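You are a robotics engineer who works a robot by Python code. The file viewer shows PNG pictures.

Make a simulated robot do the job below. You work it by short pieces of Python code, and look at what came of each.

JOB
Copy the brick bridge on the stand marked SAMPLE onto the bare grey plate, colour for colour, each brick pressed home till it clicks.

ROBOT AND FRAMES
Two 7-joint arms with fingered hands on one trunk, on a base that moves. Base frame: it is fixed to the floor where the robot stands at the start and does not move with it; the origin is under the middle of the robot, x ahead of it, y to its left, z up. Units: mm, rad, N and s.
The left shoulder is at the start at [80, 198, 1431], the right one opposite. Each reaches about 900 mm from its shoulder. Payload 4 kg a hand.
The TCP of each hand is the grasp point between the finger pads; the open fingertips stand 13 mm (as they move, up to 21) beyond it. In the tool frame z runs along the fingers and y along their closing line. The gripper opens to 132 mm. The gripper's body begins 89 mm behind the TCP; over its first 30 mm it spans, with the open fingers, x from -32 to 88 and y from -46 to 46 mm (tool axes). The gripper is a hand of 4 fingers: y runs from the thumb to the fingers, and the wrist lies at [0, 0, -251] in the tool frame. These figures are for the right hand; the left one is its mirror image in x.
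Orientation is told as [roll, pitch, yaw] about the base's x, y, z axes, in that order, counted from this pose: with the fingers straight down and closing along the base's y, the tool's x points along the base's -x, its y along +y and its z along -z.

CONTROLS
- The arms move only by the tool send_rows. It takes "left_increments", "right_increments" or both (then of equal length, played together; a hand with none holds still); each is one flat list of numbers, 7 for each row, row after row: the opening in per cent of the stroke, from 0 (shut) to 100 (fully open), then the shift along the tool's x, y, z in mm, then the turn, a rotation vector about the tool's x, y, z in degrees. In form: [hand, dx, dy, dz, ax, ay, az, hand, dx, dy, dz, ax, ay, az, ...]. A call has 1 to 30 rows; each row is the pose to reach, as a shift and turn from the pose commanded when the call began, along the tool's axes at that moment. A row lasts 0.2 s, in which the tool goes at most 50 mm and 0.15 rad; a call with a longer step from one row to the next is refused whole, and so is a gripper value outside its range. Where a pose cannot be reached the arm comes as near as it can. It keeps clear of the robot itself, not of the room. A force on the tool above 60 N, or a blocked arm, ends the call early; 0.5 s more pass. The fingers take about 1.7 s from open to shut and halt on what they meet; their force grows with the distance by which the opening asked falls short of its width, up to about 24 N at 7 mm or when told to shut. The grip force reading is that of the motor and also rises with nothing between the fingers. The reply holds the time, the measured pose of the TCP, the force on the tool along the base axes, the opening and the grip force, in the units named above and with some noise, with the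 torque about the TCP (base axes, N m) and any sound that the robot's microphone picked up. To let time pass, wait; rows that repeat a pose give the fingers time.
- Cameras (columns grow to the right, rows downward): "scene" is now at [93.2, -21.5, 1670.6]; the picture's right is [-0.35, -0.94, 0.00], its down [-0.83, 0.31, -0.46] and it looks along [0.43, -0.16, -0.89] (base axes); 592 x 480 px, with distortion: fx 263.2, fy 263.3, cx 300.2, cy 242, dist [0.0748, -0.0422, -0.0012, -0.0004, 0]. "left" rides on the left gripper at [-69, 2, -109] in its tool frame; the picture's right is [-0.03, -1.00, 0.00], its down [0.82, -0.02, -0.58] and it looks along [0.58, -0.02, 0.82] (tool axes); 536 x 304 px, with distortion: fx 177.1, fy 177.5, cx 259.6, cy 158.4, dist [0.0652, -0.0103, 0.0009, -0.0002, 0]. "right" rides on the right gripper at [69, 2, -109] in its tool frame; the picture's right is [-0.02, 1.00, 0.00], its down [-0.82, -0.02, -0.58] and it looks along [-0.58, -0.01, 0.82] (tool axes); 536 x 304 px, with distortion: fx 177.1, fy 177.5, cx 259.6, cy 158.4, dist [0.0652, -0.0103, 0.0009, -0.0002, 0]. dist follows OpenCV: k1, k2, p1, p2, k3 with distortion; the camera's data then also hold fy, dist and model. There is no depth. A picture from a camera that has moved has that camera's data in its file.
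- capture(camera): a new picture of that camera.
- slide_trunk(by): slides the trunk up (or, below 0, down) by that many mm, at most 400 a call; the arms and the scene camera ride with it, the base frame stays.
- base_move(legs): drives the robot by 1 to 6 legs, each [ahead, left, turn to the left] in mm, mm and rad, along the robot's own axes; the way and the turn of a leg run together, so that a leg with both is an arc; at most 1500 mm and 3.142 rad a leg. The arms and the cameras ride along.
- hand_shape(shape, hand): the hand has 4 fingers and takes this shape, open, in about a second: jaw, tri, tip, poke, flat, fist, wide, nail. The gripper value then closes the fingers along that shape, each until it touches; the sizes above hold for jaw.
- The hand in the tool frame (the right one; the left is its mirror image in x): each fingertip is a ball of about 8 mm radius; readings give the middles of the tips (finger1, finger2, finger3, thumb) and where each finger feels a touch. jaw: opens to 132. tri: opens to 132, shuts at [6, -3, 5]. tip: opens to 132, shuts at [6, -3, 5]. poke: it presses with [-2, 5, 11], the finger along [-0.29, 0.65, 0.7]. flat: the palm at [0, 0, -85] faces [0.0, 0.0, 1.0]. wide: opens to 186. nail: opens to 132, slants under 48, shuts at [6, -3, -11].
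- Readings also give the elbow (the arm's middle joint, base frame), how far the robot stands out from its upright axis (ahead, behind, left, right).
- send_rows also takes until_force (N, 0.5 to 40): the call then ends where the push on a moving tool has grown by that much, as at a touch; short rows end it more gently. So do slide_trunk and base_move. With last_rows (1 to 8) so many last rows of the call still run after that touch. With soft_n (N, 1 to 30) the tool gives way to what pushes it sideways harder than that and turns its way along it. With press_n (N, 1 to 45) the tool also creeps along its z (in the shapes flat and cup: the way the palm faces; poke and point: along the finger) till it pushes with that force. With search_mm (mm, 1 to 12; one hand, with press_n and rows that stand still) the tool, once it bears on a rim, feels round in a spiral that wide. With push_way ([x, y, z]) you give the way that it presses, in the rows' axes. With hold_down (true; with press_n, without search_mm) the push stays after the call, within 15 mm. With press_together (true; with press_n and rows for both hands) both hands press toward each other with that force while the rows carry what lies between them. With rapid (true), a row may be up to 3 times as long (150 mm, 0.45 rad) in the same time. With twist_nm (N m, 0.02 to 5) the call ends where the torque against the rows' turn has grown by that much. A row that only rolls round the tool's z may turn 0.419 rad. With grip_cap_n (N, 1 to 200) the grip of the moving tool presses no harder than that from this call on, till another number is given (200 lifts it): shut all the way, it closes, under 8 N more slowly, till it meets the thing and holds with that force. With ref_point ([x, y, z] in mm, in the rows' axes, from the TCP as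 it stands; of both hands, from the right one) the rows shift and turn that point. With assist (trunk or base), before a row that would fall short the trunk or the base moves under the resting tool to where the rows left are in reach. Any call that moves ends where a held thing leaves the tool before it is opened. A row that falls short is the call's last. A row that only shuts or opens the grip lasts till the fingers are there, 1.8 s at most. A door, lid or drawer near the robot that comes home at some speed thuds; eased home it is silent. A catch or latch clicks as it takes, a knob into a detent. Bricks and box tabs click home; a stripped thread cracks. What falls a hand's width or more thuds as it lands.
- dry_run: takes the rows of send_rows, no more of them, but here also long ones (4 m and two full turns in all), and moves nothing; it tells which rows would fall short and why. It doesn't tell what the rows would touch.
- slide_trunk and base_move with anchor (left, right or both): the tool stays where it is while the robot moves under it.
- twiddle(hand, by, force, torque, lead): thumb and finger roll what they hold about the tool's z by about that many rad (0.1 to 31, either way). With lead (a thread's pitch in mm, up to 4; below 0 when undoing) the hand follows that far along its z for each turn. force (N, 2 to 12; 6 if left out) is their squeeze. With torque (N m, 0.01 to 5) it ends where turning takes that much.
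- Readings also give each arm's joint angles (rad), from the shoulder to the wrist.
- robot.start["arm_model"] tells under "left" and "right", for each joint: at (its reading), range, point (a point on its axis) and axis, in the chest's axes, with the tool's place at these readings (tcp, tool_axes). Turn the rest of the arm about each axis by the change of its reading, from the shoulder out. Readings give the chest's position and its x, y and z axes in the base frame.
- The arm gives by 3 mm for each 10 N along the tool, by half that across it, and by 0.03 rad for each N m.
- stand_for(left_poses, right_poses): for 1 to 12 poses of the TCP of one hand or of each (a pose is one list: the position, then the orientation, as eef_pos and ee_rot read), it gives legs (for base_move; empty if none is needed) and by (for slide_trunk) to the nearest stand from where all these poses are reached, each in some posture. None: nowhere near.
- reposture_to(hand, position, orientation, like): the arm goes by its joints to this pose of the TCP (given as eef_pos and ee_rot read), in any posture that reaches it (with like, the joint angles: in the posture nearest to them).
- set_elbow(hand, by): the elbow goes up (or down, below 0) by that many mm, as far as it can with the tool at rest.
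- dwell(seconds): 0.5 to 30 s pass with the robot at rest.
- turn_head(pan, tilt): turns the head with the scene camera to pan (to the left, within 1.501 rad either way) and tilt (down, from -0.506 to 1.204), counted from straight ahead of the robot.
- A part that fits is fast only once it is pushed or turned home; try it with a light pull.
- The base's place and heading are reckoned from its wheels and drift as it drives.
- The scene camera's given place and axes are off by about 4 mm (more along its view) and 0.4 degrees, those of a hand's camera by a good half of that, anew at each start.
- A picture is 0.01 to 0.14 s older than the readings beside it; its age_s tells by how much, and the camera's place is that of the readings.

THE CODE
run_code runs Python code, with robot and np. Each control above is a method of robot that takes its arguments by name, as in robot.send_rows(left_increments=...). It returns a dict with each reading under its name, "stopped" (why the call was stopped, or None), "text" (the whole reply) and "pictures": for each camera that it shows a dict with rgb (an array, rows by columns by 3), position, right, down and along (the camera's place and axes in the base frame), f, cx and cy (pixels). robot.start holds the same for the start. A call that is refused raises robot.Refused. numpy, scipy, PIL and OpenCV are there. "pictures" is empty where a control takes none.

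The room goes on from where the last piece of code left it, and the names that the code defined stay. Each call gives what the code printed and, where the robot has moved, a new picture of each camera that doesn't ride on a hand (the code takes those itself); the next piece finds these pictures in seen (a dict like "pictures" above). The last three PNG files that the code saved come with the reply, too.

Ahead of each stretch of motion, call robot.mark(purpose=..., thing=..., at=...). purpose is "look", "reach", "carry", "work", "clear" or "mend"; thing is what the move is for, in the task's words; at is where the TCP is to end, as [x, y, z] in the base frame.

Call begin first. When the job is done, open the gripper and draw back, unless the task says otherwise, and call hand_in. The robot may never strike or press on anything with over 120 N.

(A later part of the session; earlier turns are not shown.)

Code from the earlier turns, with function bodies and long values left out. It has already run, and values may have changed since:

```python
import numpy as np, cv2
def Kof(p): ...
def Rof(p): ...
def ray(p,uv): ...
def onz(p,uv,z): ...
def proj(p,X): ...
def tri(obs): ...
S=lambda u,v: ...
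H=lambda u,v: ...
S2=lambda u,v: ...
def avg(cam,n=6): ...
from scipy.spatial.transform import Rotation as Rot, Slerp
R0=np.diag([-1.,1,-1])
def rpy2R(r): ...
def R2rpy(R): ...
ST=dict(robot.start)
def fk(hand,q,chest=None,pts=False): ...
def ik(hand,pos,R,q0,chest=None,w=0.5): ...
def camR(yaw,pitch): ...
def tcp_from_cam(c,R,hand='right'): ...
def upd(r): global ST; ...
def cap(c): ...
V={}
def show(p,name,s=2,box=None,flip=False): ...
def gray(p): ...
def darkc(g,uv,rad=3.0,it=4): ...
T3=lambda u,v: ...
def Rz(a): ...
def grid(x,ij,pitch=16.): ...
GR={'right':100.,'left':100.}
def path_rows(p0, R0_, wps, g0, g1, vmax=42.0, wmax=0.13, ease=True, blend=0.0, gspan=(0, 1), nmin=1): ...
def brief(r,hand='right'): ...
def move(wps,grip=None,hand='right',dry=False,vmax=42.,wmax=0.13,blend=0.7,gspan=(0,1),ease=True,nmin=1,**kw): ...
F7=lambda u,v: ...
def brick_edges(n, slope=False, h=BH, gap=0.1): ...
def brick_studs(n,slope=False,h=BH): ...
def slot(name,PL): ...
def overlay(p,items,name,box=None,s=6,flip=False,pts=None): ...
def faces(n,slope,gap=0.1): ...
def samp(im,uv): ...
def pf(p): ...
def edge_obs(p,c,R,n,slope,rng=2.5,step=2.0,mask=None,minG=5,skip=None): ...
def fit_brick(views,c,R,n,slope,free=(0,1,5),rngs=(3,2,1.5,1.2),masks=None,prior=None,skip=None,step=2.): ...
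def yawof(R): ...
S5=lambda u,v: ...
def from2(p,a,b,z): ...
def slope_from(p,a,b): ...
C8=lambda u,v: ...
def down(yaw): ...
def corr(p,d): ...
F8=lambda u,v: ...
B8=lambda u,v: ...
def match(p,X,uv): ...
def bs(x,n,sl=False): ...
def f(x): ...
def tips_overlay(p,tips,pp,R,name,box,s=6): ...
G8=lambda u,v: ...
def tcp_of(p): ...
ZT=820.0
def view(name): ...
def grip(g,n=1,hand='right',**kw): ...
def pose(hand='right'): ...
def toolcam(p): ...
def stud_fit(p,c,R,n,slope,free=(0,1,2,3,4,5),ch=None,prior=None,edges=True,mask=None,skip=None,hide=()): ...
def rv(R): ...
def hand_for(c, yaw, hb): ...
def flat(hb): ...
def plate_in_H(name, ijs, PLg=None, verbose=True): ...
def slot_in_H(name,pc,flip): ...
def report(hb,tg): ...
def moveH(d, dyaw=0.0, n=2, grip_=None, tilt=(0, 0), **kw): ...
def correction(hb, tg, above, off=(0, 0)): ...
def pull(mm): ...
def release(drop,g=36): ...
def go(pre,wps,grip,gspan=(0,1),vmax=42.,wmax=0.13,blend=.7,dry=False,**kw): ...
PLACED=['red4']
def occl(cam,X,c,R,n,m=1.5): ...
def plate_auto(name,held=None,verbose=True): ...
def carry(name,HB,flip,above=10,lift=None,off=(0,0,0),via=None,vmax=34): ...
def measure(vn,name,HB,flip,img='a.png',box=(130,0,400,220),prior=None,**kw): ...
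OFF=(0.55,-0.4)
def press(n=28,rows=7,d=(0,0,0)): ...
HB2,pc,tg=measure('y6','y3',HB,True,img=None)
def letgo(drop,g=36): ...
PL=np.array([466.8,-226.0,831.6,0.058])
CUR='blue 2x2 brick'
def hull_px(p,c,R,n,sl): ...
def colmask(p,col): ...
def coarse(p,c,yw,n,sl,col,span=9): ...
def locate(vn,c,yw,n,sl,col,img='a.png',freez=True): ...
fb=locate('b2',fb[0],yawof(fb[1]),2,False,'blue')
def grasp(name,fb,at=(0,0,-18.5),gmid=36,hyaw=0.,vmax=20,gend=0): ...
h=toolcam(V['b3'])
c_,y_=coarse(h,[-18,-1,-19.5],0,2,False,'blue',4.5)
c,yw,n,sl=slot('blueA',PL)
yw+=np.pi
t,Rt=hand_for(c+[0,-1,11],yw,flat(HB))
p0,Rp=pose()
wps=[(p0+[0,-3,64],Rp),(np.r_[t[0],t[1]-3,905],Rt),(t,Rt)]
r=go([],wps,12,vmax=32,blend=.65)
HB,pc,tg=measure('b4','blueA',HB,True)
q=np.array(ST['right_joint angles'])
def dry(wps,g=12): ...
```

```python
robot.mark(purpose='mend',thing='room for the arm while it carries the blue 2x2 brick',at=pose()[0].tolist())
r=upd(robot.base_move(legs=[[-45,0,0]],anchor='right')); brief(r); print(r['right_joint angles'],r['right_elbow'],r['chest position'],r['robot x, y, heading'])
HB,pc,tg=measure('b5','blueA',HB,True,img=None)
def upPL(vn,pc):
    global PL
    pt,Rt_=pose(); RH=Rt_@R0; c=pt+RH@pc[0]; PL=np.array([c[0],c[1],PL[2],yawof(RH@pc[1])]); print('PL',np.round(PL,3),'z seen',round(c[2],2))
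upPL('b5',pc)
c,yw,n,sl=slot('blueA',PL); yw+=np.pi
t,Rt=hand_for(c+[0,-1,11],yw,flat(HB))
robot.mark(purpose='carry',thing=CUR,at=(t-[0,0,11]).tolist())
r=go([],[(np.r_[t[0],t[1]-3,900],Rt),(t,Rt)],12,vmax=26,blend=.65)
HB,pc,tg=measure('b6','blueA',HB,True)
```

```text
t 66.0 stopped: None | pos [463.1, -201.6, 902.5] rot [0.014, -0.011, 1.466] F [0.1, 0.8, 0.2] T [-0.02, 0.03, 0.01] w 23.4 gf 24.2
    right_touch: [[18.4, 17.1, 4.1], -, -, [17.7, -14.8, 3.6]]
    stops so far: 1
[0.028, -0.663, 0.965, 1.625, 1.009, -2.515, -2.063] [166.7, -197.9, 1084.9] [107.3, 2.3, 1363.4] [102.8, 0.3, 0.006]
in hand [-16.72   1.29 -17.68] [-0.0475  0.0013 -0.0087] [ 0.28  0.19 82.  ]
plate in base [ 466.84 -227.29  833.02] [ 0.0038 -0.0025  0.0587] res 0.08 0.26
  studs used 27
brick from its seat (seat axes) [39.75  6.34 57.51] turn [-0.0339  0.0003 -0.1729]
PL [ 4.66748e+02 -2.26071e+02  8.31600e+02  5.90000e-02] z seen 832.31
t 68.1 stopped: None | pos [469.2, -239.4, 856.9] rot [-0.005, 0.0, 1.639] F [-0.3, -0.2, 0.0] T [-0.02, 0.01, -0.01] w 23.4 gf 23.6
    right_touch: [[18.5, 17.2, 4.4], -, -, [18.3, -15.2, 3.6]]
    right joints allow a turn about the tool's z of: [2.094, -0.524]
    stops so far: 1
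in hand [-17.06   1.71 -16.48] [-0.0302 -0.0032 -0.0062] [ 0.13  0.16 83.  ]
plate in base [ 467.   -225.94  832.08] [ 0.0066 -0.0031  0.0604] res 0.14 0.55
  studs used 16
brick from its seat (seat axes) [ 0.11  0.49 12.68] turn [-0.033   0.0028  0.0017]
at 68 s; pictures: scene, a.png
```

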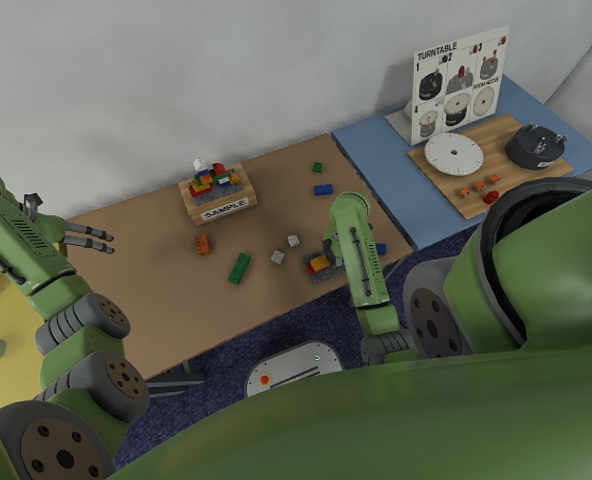

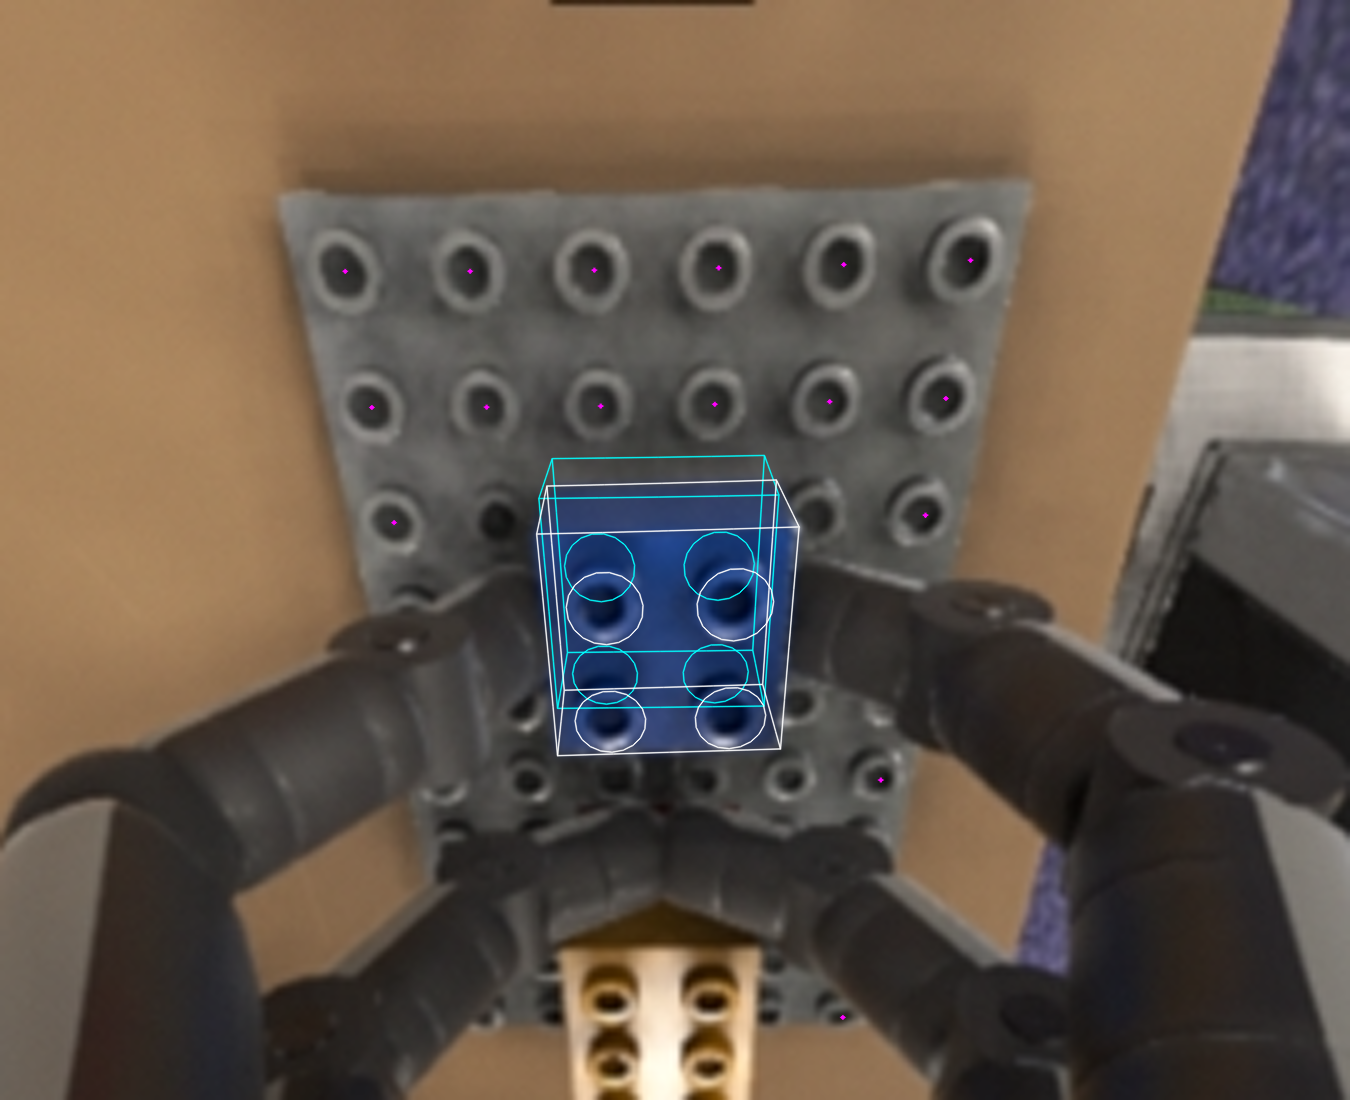

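```python
def press(n=28,rows=7,d=(0,0,0)):
    robot.mark(purpose='work',thing=CUR,at=(pose()[0]-[0,0,5]).tolist())
    dt=R0@np.array([d[0],d[1],0])
    r=upd(robot.send_rows(right_increments=[float(GR['right']),float(dt[0]),float(dt[1]),0,0,0,0]*rows,press_n=n)); brief(r); return r
def pull(mm):
    g=float(GR['right'])
    r=upd(robot.send_rows(right_increments=[g,0,0,-mm*.65,0,0,0]+[g,0,0,-mm,0,0,0]*3)); brief(r); return r
def release(drop,g=36):
    p0,_=pose(); robot.mark(purpose='clear',thing=CUR,at=(p0+[0,0,25]).tolist())
    return ([[GR['right'],0,0,drop,0,0,0]] if drop else [])+[[g,0,0,drop,0,0,0]]
def seat(name,flip,vn,force,off=OFF,rows=8,**kw):
    global HB,pc,tg,HB2
    d,dy=correction(HB,tg,4.8,off); print('step',np.round(d,2),round(dy,4))
    r=moveH(d,dy)
    HB,pc,tg=measure(vn+'a',name,HB,flip,**kw)
    d,dy=correction(HB,tg,4.8,off); print('left',np.round(d,2),round(dy,4))
    if np.hypot(*d[:2])<0.9 and abs(dy)<.025 and r['stopped'] is None:
        r=press(force,rows,d*.8); print(r['right_fingertips'])
        HB2,pc,tg=measure(vn+'b',name,HB,flip,**kw)
    return r
r=seat('blueA',True,'b7',18,(0.35,-0.35))
```

```text
step [ 0.23 -1.31 -7.87] -0.0016
t 69.0 stopped: None | pos [469.1, -240.8, 847.3] rot [-0.005, 0.0, 1.639] F [-0.3, 0.8, -1.0] T [-0.01, 0.0, -0.01] w 23.4 gf 24.4
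    right_touch: [[18.3, 17.1, 4.7], -, -, [18.0, -15.1, 4.0]]
    right joints allow a turn about the tool's z of: [2.443, -0.524]
    stops so far: 1
in hand [-16.94   1.44 -16.52] [-0.0412 -0.0098 -0.0031] [ 0.11  0.12 86.  ]
plate in base [ 467.27 -226.57  832.44] [ 0.0032 -0.0049  0.0587] res 0.18 1.61
  studs used 22
brick from its seat (seat axes) [-0.17 -0.75  3.64] turn [-0.0415 -0.0072  0.006 ]
left [ 0.61 -0.29  1.17] -0.0058
t 71.1 stopped: None | pos [470.5, -240.7, 842.8] rot [-0.012, 0.012, 1.637] F [-5.1, 0.7, 19.2] T [-0.36, -0.01, -0.07] w 24.4 gf 24.3
    right_mean force: [-3.55, 0.17, 15.98]
    right_touch: [[19.2, 17.6, 5.1], -, -, [19.3, -16.1, 5.9]]
    right joints allow a turn about the tool's z of: [2.967, -0.524]
    stops so far: 1
[[17.8, 21.8, 4.6], [-17.8, 5.0, -0.8], [-18.2, -4.6, -0.7], [19.3, -18.8, 4.1]]
in hand [-16.83   2.5  -15.33] [-0.021  -0.0249 -0.0011] [ 0.14  0.15 87.  ]
plate in base [ 467.08 -227.3   831.97] [ 0.0028 -0.0025  0.061 ] res 0.18 0.88
  studs used 21
brick from its seat (seat axes) [ 0.59 -0.63 -0.02] turn [-0.0303 -0.0084  0.0044]
at 71 s; pictures: scene, a.png
```

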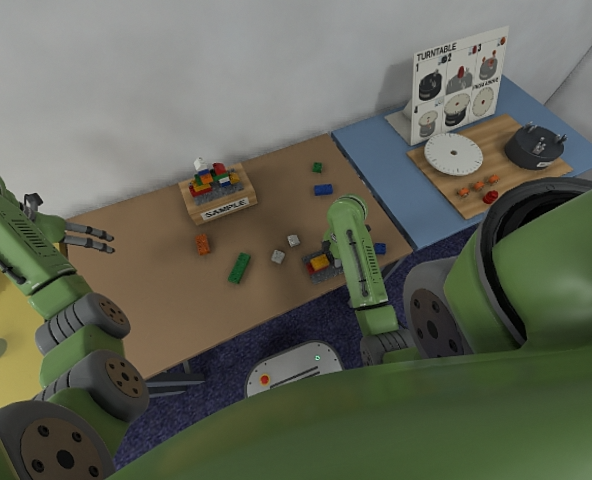

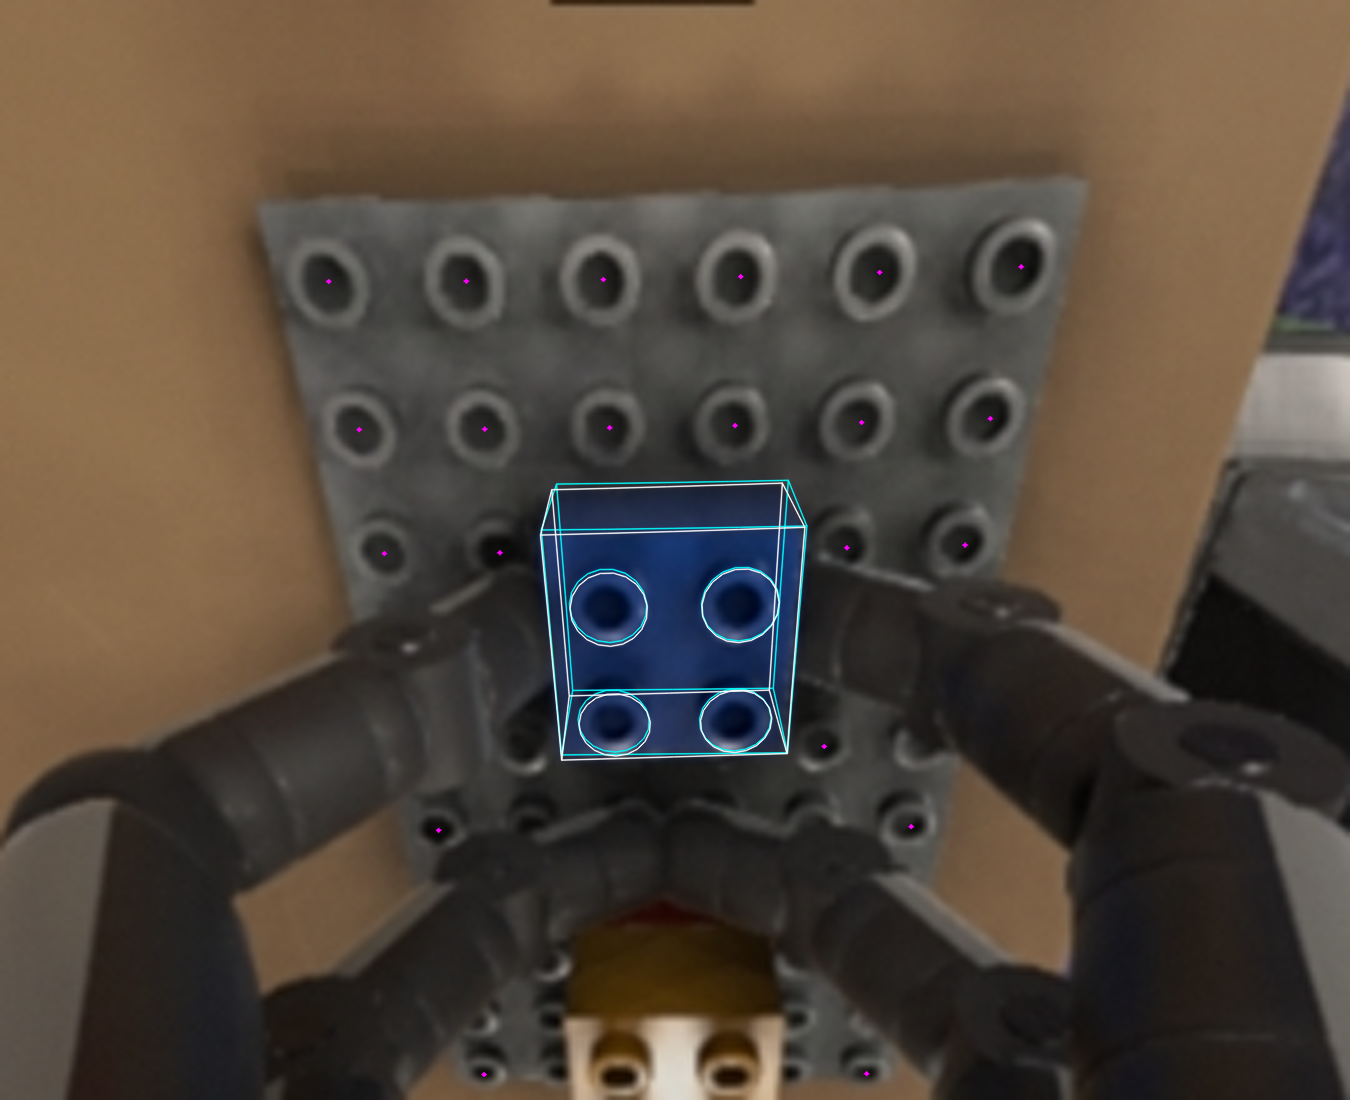

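```python
r=press(27,5,(0,0.6,0)); print(r['right_fingertips'])
HB2,pc,tg=measure('b8','blueA',HB,True,img=None)
```

```text
t 72.4 stopped: None | pos [470.9, -240.6, 842.3] rot [-0.017, 0.019, 1.637] F [-4.4, 3.2, 25.5] T [-0.46, -0.09, -0.1] w 24.7 gf 24.2
    right_mean force: [-3.95, 1.51, 25.19]
    right_touch: [[18.7, 19.3, 5.2], -, -, [18.4, -16.1, 6.2]]
    right joints allow a turn about the tool's z of: [3.142, -0.524]
    stops so far: 1
[[17.8, 21.8, 4.6], [-17.8, 5.0, -0.8], [-18.2, -4.6, -0.7], [19.0, -18.2, 3.9]]
in hand [-16.82   2.86 -15.17] [-0.0159 -0.0209 -0.0028] [ 0.14  0.15 86.  ]
plate in base [ 466.84 -227.64  833.43] [ 0.0036 -0.0063  0.0633] res 0.2 1.51
  studs used 19
brick from its seat (seat axes) [ 0.6  -0.72 -0.16] turn [-0.0271  0.0015  0.0016]
at 72 s; pictures: scene
```

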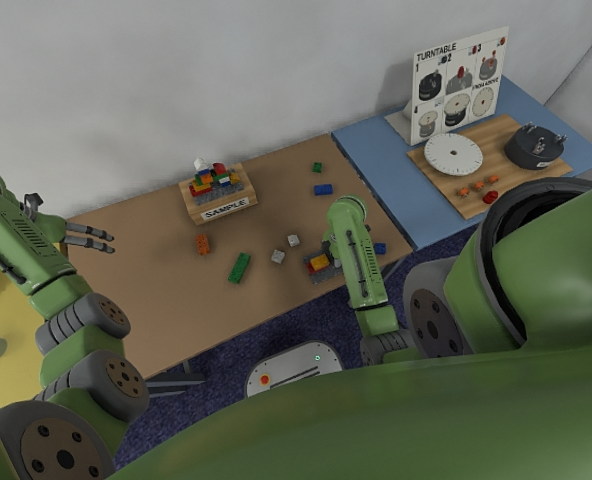

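```python
robot.mark(purpose='mend',thing=CUR,at=(pose()[0]+[0,0,4.5]).tolist())
rows=[[12,0,0,-7,0,0,0],[12,0,0,-11,0,0,0],[31,0,0,-11,0,0,0],[31,0,0,-14.8,0,0,0]]
r=upd(robot.send_rows(right_increments=[float(x) for x in np.ravel(rows)])); GR['right']=31; brief(r)
HB2,pc,tg=measure('b9','blueA',(HB[0]-[0,0,3.5],HB[1]),True)
```

```text
t 74.5 stopped: None | pos [470.2, -241.1, 845.7] rot [-0.005, -0.002, 1.639] F [-0.8, -0.1, 0.4] T [0.04, 0.01, -0.01] w 36.8 gf 0.1
    right joints allow a turn about the tool's z of: [2.443, -0.524]
    stops so far: 1
in hand [-17.34   0.9  -17.85] [-0.0353 -0.0008 -0.0037] [8.0e-02 1.2e-01 8.5e+01]
plate in base [ 468.29 -227.39  832.22] [-0.0004 -0.001   0.0725] res 0.28 2.01
  studs used 21
brick from its seat (seat axes) [ 0.51 -0.8  -0.04] turn [-0.0402 -0.0019 -0.0092]
at 75 s; pictures: scene, a.png
```

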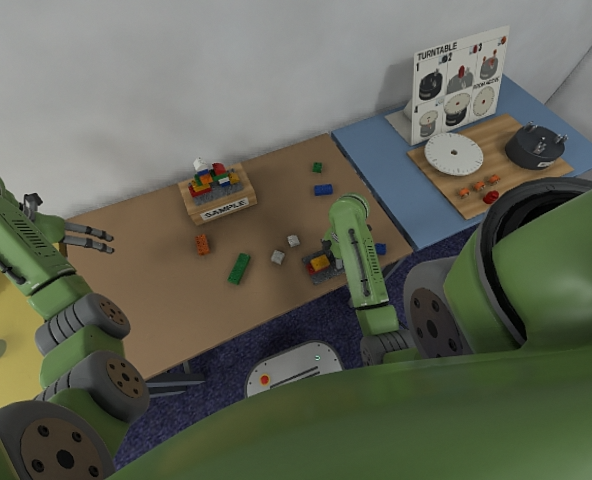

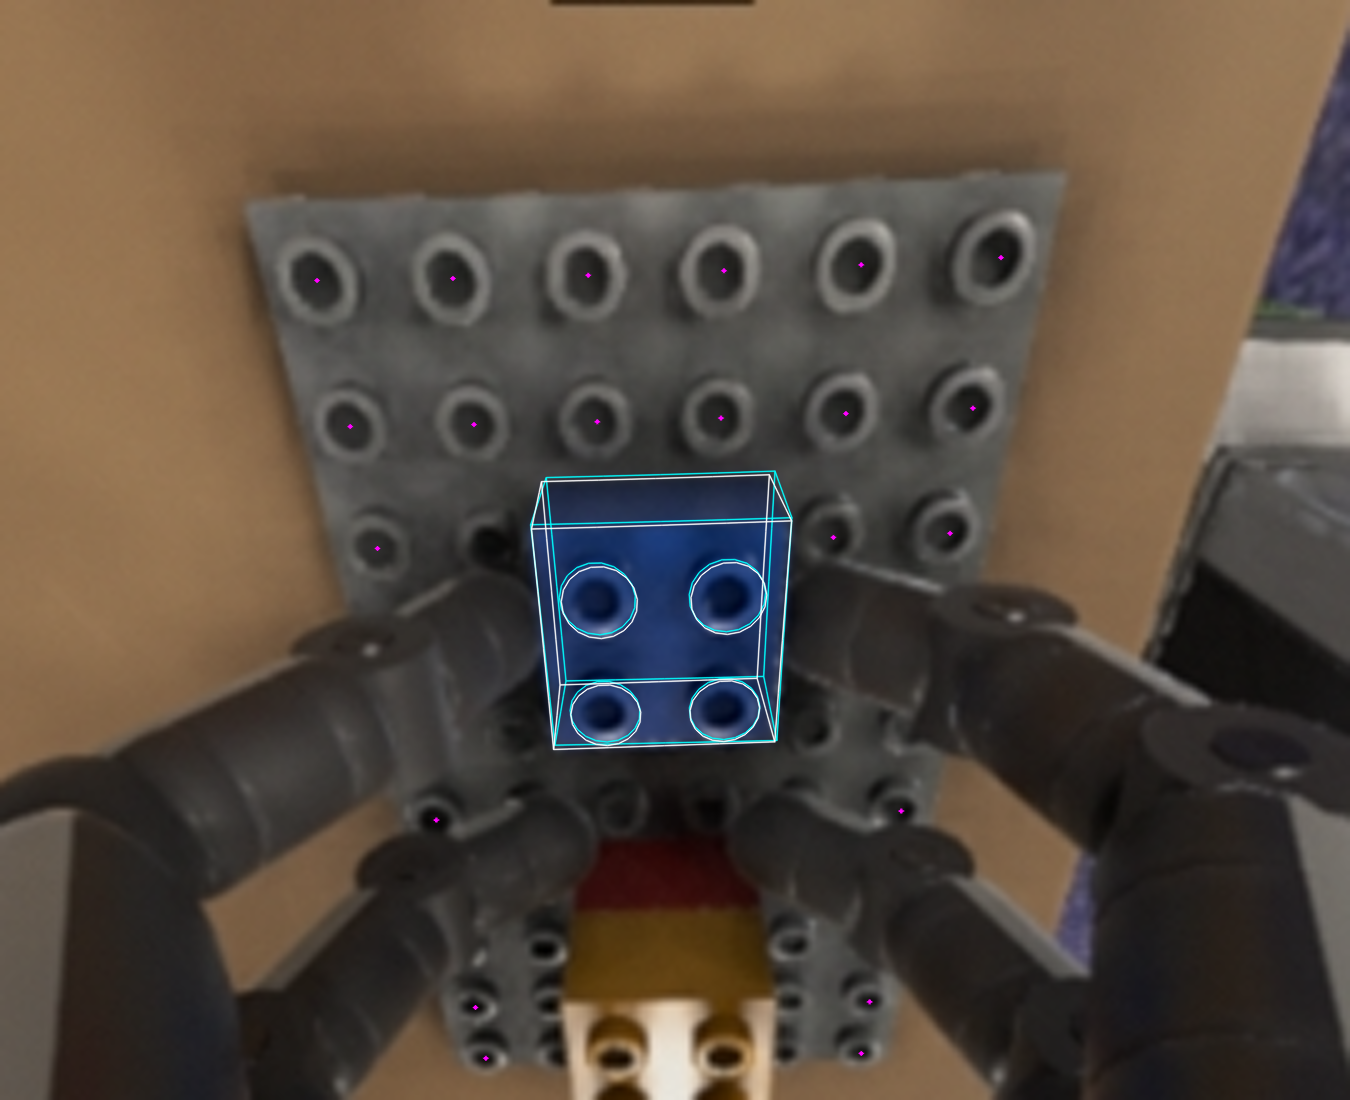

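```python
rows=[[31,0,0,-2.3,0,0,0],[12,0,0,-2.3,0,0,0]]
r=upd(robot.send_rows(right_increments=[float(x) for x in np.ravel(rows)])); GR['right']=12; brief(r)
HB,pc,tg=measure('b10','blueA',(HB2[0]-[0,0,2],HB2[1]),True,img=None)
r=press(24,8); print(r['right_fingertips'])
HB2,pc,tg=measure('b11','blueA',HB,True)
```

```text
t 75.9 stopped: None | pos [470.3, -240.7, 847.5] rot [-0.005, -0.002, 1.639] F [-1.1, 0.0, -0.6] T [0.02, 0.02, 0.01] w 23.7 gf 24.3
    right_touch: [[18.1, 15.7, 5.2], -, -, [18.4, -15.3, 4.9]]
    right joints allow a turn about the tool's z of: [2.443, -0.524]
    stops so far: 1
in hand [-18.05   1.16 -18.73] [-0.0344  0.0053  0.0019] [ 0.13  0.14 79.  ]
plate in base [ 468.72 -228.79  832.91] [-0.0068 -0.0019  0.0736] res 0.16 1.15
  studs used 21
brick from its seat (seat axes) [ 0.62 -0.78 -0.01] turn [-0.0368 -0.0023 -0.0045]
t 77.7 stopped: None | pos [470.6, -240.3, 843.1] rot [-0.011, 0.016, 1.636] F [-2.6, 0.7, 24.1] T [-0.4, 0.07, -0.07] w 22.7 gf 23.6
    right_mean force: [-2.41, 0.4, 18.03]
    right_touch: [[18.3, 18.2, 3.0], -, -, [18.3, -13.6, 4.1]]
    right joints allow a turn about the tool's z of: [3.142, -0.524]
    heard: click
    stops so far: 1
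[[18.6, 21.7, 4.2], [-17.9, 4.2, 0.3], [-17.5, -5.1, 0.0], [16.9, -19.2, 3.6]]
in hand [-17.52   2.65 -16.21] [-0.0129 -0.0257  0.0065] [ 0.1   0.11 86.  ]
plate in base [ 468.62 -228.17  832.63] [ 0.0037 -0.0081  0.0749] res 0.18 0.99
  studs used 19
brick from its seat (seat axes) [ 0.51 -0.68 -0.46] turn [-0.0186 -0.0059 -0.0012]
at 78 s; pictures: scene, a.png
```

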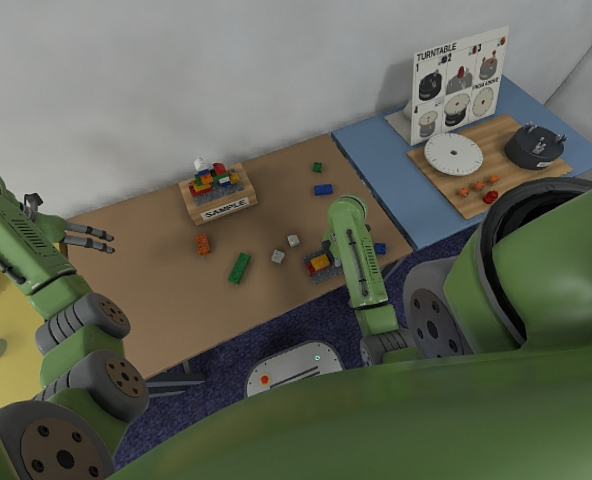

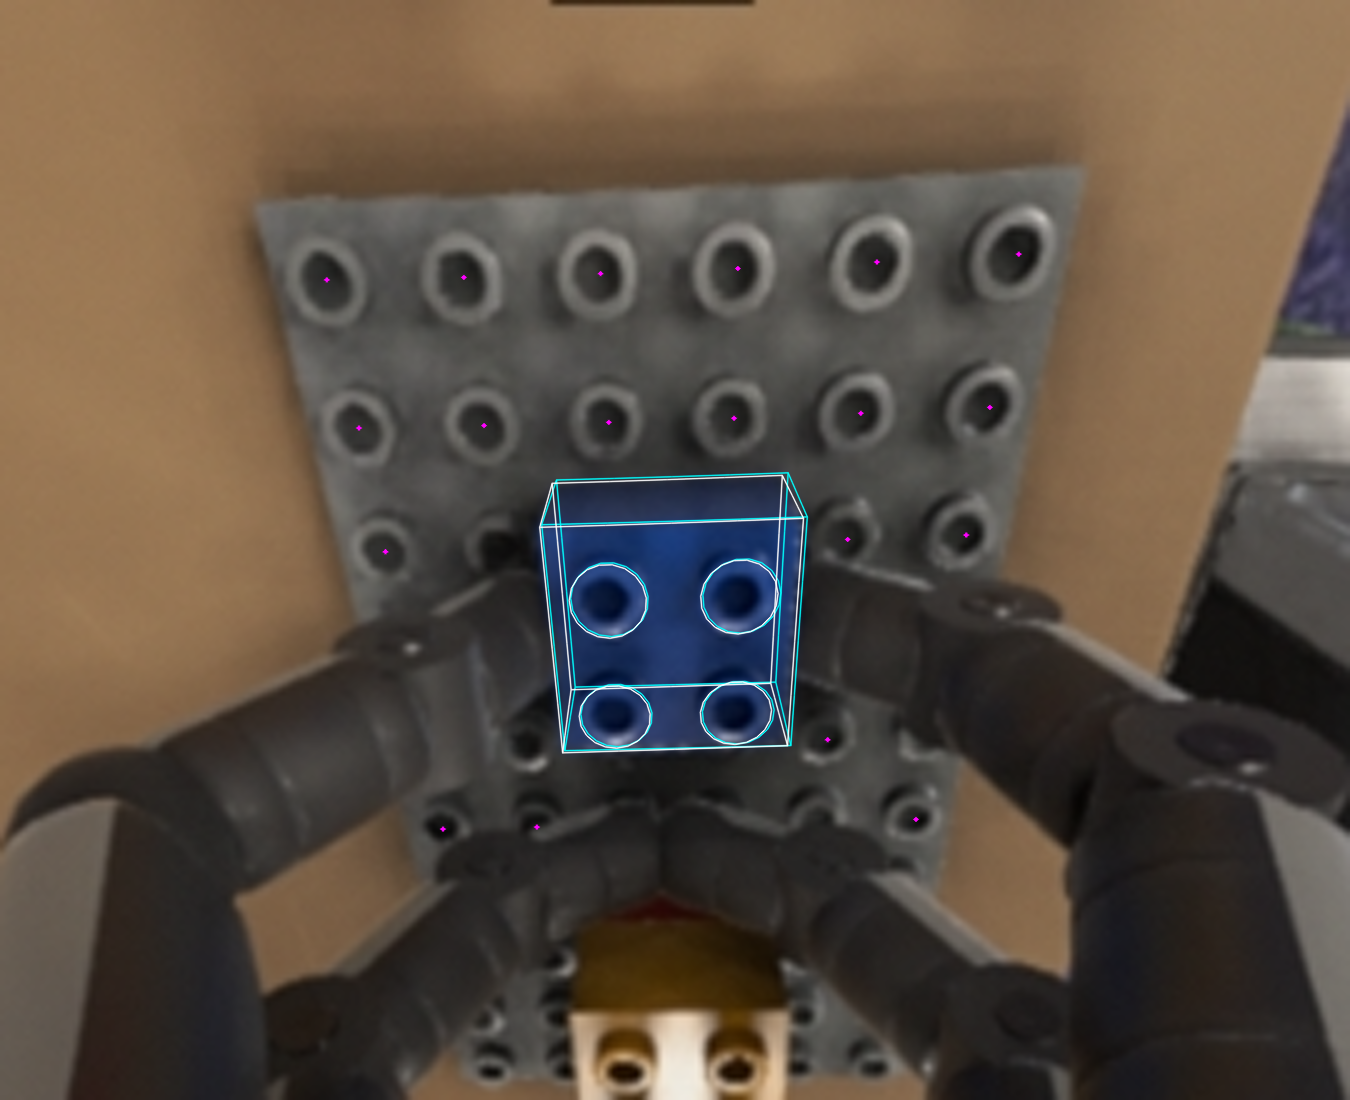

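```python
r=pull(13.0)
HB2,pc,tg=measure('b12','blueA',HB,True,img=None); print(r['right_joint angles'],r['chest position'])
```

```text
t 78.7 stopped: None | pos [470.0, -239.2, 846.2] rot [-0.002, 0.001, 1.637] F [0.4, 0.5, 0.9] T [0.0, 0.03, -0.02] w 22.3 gf 23.1
    right_mean force: [0.12, -0.04, 0.05]
    right_touch: [[18.5, 17.2, 5.2], -, -, [17.0, -14.0, 4.1]]
    right joints allow a turn about the tool's z of: [2.443, -0.524]
    stops so far: 1
in hand [-17.75   2.03 -18.36] [-0.024  -0.0059  0.0072] [ 0.14  0.13 81.  ]
plate in base [ 466.77 -227.46  832.13] [-0.0007 -0.0041  0.0749] res 0.26 1.45
  studs used 23
brick from its seat (seat axes) [ 0.69 -0.73 -0.76] turn [-0.0228 -0.0058 -0.0017]
[0.152, -0.515, 0.689, 1.642, 0.831, -2.283, -2.531] [106.9, 2.2, 1362.4]
at 79 s; pictures: scene
```

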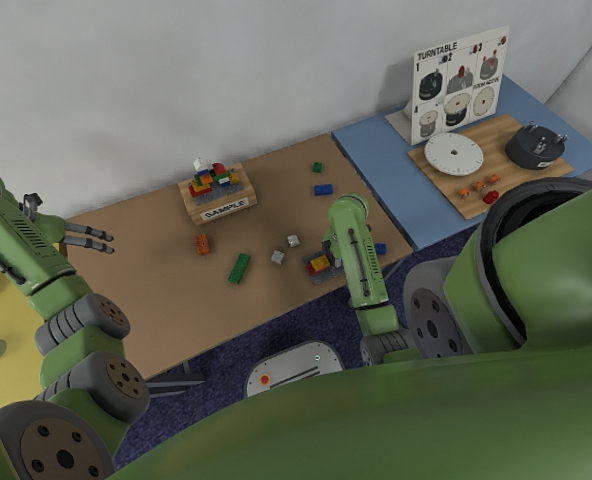

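```python
r=pull(1.4); f=r['right_mean force'][2]
HB2,pc,tg=measure('b13','blueA',HB,True,img=None); d=report(HB2,tg)
if f<-0.25 and d[2]<0:
    upPL('b13',pc); letgo(1.2,38); PLACED.append('blueA')
    c=np.array([606.0,-389,ZT]); yw=-0.232; p0,Rp=pose()
    CUR='yellow slope brick'; t=c-Rz(yw)@np.array([-14,0,-56.]); robot.mark(purpose='reach',thing=CUR,at=(t-[0,0,34]).tolist())
    r=go([],[(p0+[0,-3,48],Rp),(t+[-20,20,16],down(yw+.2)),(t,down(yw))],42,vmax=36)
    view('s1_'); fb=locate('s1_',c,yw,2,True,'yellow'); print(tcp_of(V['s1_'])[0],r['right_fingertips'])
```

```text
t 79.8 stopped: None | pos [470.0, -240.1, 846.7] rot [-0.001, 0.0, 1.64] F [0.5, 0.0, -1.0] T [0.01, 0.01, 0.01] w 21.7 gf 20.6
    right_mean force: [0.11, -0.04, 0.05]
    right_touch: [[18.0, 16.6, 5.3], -, -, [17.7, -15.1, 4.4]]
    right joints allow a turn about the tool's z of: [2.443, -0.524]
    stops so far: 1
in hand [-17.68   1.65 -18.74] [-0.0266 -0.0017  0.0135] [ 0.1   0.11 78.  ]
plate in base [ 467.44 -227.81  832.34] [ 0.0004 -0.0029  0.0806] res 0.15 0.75
  studs used 21
brick from its seat (seat axes) [ 0.68 -0.65 -0.78] turn [-0.0258 -0.001  -0.0008]
brick from its seat (seat axes) [ 0.68 -0.65 -0.78] turn [-0.0258 -0.001  -0.0008]
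at 80 s; pictures: scene
```

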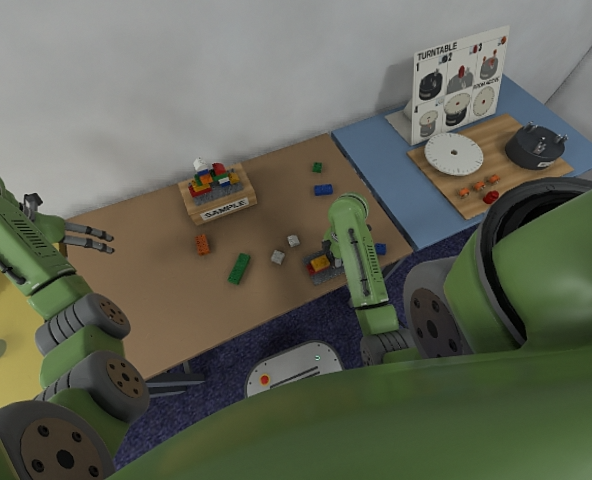

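```python
upPL('b13',pc); letgo(0.8,38); PLACED.append('blueA')
c=np.array([606.0,-389,ZT]); yw=-0.232; p0,Rp=pose()
CUR='yellow slope brick'; t=c-Rz(yw)@np.array([-14,0,-56.]); robot.mark(purpose='reach',thing=CUR,at=(t-[0,0,34]).tolist())
r=go([],[(p0+[0,-3,48],Rp),(t+[-20,20,16],down(yw+.2)),(t,down(yw))],42,vmax=36)
view('s1_'); fb=locate('s1_',c,yw,2,True,'yellow'); print(tcp_of(V['s1_'])[0],r['right_fingertips'])
```

```text
PL [ 4.66884e+02 -2.27254e+02  8.31600e+02  8.20000e-02] z seen 832.8
t 81.6 stopped: None | pos [470.0, -240.1, 846.8] rot [-0.001, 0.0, 1.64] F [0.2, 1.1, 0.6] T [0.0, -0.01, 0.0] w 49.4 gf 0.1
    right joints allow a turn about the tool's z of: [2.443, -0.524]
    stops so far: 1
t 85.5 stopped: None | pos [619.5, -395.6, 875.2] rot [0.002, 0.004, -0.236] F [-0.8, -0.2, -0.5] T [0.03, 0.02, 0.02] w 54.0 gf 0.0
    right joints allow a turn about the tool's z of: [4.189, -2.094]
    stops so far: 1
z fixed [ 607.3  -389.02  820.  ] -0.212 [  0.35   0.18 105.  ]
z free  [ 607.43 -389.05  819.62] -0.212 [  0.36   0.16 105.  ]
[ 619.85161389 -393.74410345  874.36751602] [[18.2, 35.3, 6.5], [-17.7, 35.1, 5.4], [-17.9, -34.9, 4.4], [19.0, -34.9, 5.0]]
at 85 s; pictures: scene, a.png
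```

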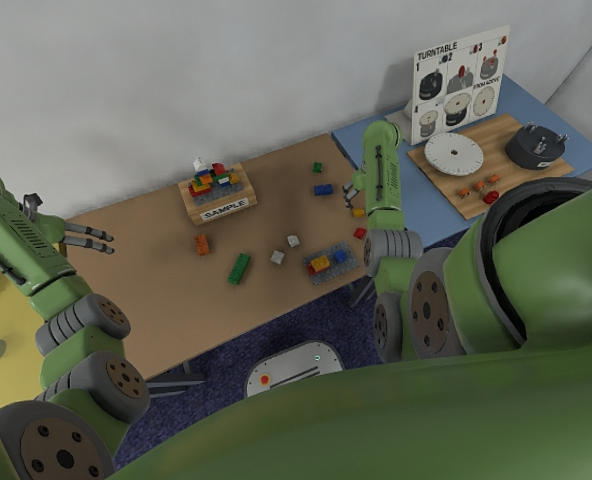

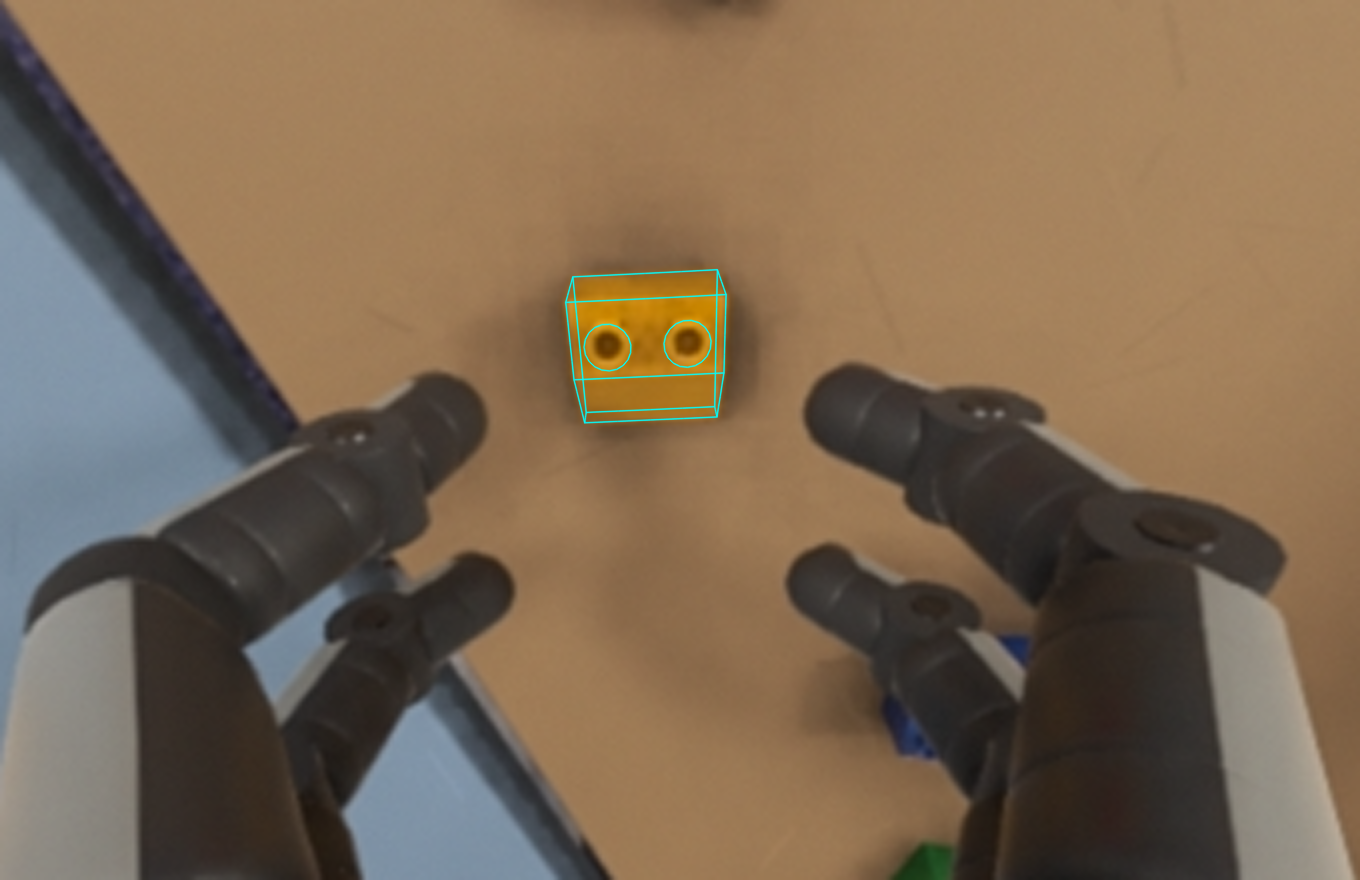

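```python
def grasp2(vn,fb,at,n,sl,col,gmid=37,gend=12,vmax=20):
    global HB
    p0,Rr=tcp_of(V[vn]); RH=Rz(yawof(fb[1])); at=np.array(at,float); t=fb[0]-RH@at
    rows,_=path_rows(p0,Rr,[(t,RH@R0)],GR['right'],gmid,vmax,.13,True,0)
    r=upd(robot.send_rows(right_increments=[float(x) for x in rows.ravel()])); GR['right']=gmid; brief(r)
    view(vn+'d'); h=toolcam(V[vn+'d']); c_,y_=coarse(h,at,0,n,sl,col,3); b=stud_fit(h,c_,y_,n,sl,free=(0,1,2,5)); print('before shutting',np.round(b[0],2),rv(b[1]),b[2])
    d=b[0]-at
    if np.linalg.norm(d)>4.5 or r['stopped']: overlay(h,[(b[0],b[1],n,sl)],'a.png',(160,50,370,230),6); print('not shut'); return r
    dt=R0@d; rows=([[gmid-3,*dt,0,0,0]] if np.abs(d).max()>.7 else [])
    rows+=[[gend,*(dt if rows else np.zeros(3)),0,0,0]]
    r=upd(robot.send_rows(right_increments=[float(x) for x in np.ravel(rows)])); GR['right']=gend; brief(r); print('   tips',r['right_fingertips'])
    view(vn+'g'); h=toolcam(V[vn+'g']); c_,y_=coarse(h,at+[0,0,1],0,n,sl,col,3); HB=stud_fit(h,c_,y_,n,sl,prior=[5,5,5,.05,.05,.1]); print('in hand',np.round(HB[0],2),rv(HB[1]),HB[2])
    overlay(h,[(HB[0],HB[1],n,sl)],'a.png',(160,50,370,230),6); return r
r=grasp2('s1_',fb,(-14.0,0.3,-20.8),2,True,'yellow')
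```

```text
t 86.5 stopped: None | pos [620.1, -391.4, 841.4] rot [-0.001, -0.008, -0.216] F [0.9, 0.4, -0.2] T [0.01, 0.0, 0.01] w 48.8 gf 0.1
    right joints allow a turn about the tool's z of: [4.189, -1.92]
    stops so far: 1
before shutting [-13.27   0.12 -20.73] [ 0.      0.     -0.0052] [  0.36   0.11 100.  ]
t 88.3 stopped: None | pos [621.6, -390.8, 842.7] rot [0.0, -0.01, -0.216] F [-0.5, 0.3, -0.7] T [0.01, 0.01, 0.01] w 21.0 gf 19.3
    right_touch: [[18.1, 16.3, 4.7], -, -, [16.9, -15.2, 5.0]]
    right joints allow a turn about the tool's z of: [4.189, -1.92]
    stops so far: 1
   tips [[18.2, 21.1, 5.2], [-18.0, 4.1, 0.1], [-18.4, -5.7, -0.2], [17.0, -19.6, 5.4]]
in hand [-14.06   1.45 -20.5 ] [-0.0018 -0.0243 -0.0105] [1.30e-01 1.00e-01 1.03e+02]
at 88 s; pictures: scene, a.png
```

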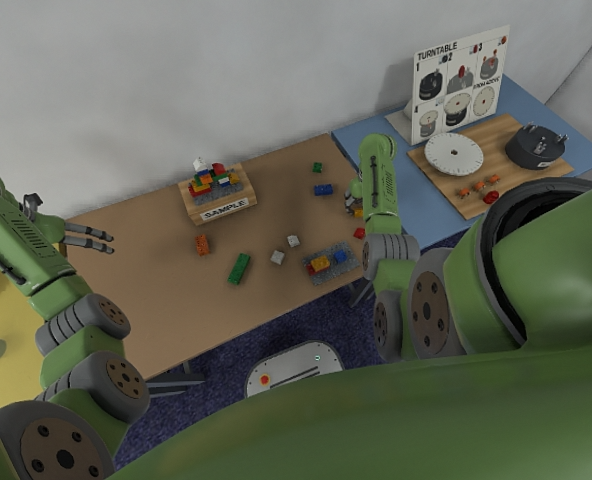

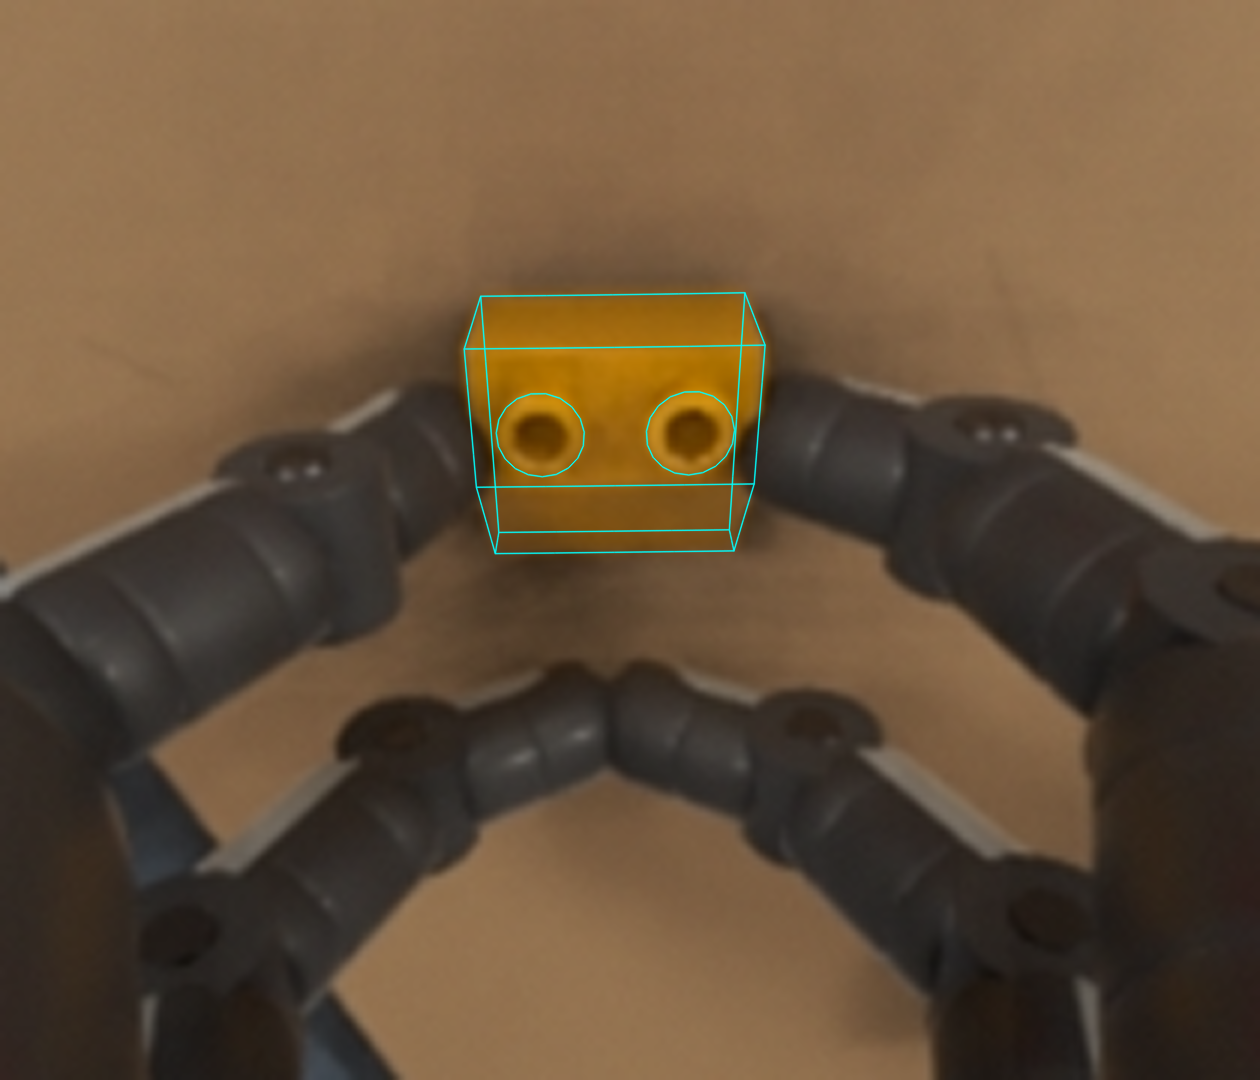

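```python
c,yw,n,sl=slot('yslope',PL)
t,Rt=hand_for(c+[0.3,-4,11],yw,flat(HB)); p0,Rp=pose(); print(t,yw)
wps=[(p0+[-3,2,42],Rp),(np.r_[t[0]+4,t[1]-3,888],Rt),(t,Rt)]
robot.mark(purpose='carry',thing=CUR,at=(t-[0,-4,11]).tolist())
r=go([],wps,0,gspan=(0,.1),vmax=30,blend=.65)
HB,pc,tg=measure('s2_','yslope',HB,False,prior=[5,5,5,.05,.05,.1]); print(r['right_joint angles'])
```

```text
[ 472.28375702 -309.16867394  858.60092752] -1.4887482630020537
t 91.5 stopped: None | pos [471.6, -311.0, 857.2] rot [0.0, -0.006, -1.471] F [-0.1, 0.7, 0.1] T [0.02, 0.03, 0.0] w 20.9 gf 24.1
    right_touch: [[18.2, 16.0, 5.2], -, -, [18.3, -14.3, 4.8]]
    right joints allow a turn about the tool's z of: [0.698, -3.491]
    stops so far: 1
in hand [-14.28   1.78 -20.43] [ 0.0156 -0.014  -0.0035] [ 0.2   0.11 96.  ]
plate in base [ 468.5  -226.6   831.87] [ 0.0019 -0.0055  0.0886] res 0.35 2.72
  studs used 18
brick from its seat (seat axes) [ 5.68 -2.52 10.71] turn [ 0.0074 -0.0188  0.0063]
[0.377, -0.724, 1.222, 1.203, 0.712, -2.098, 0.241]
at 92 s; pictures: scene, a.png
```

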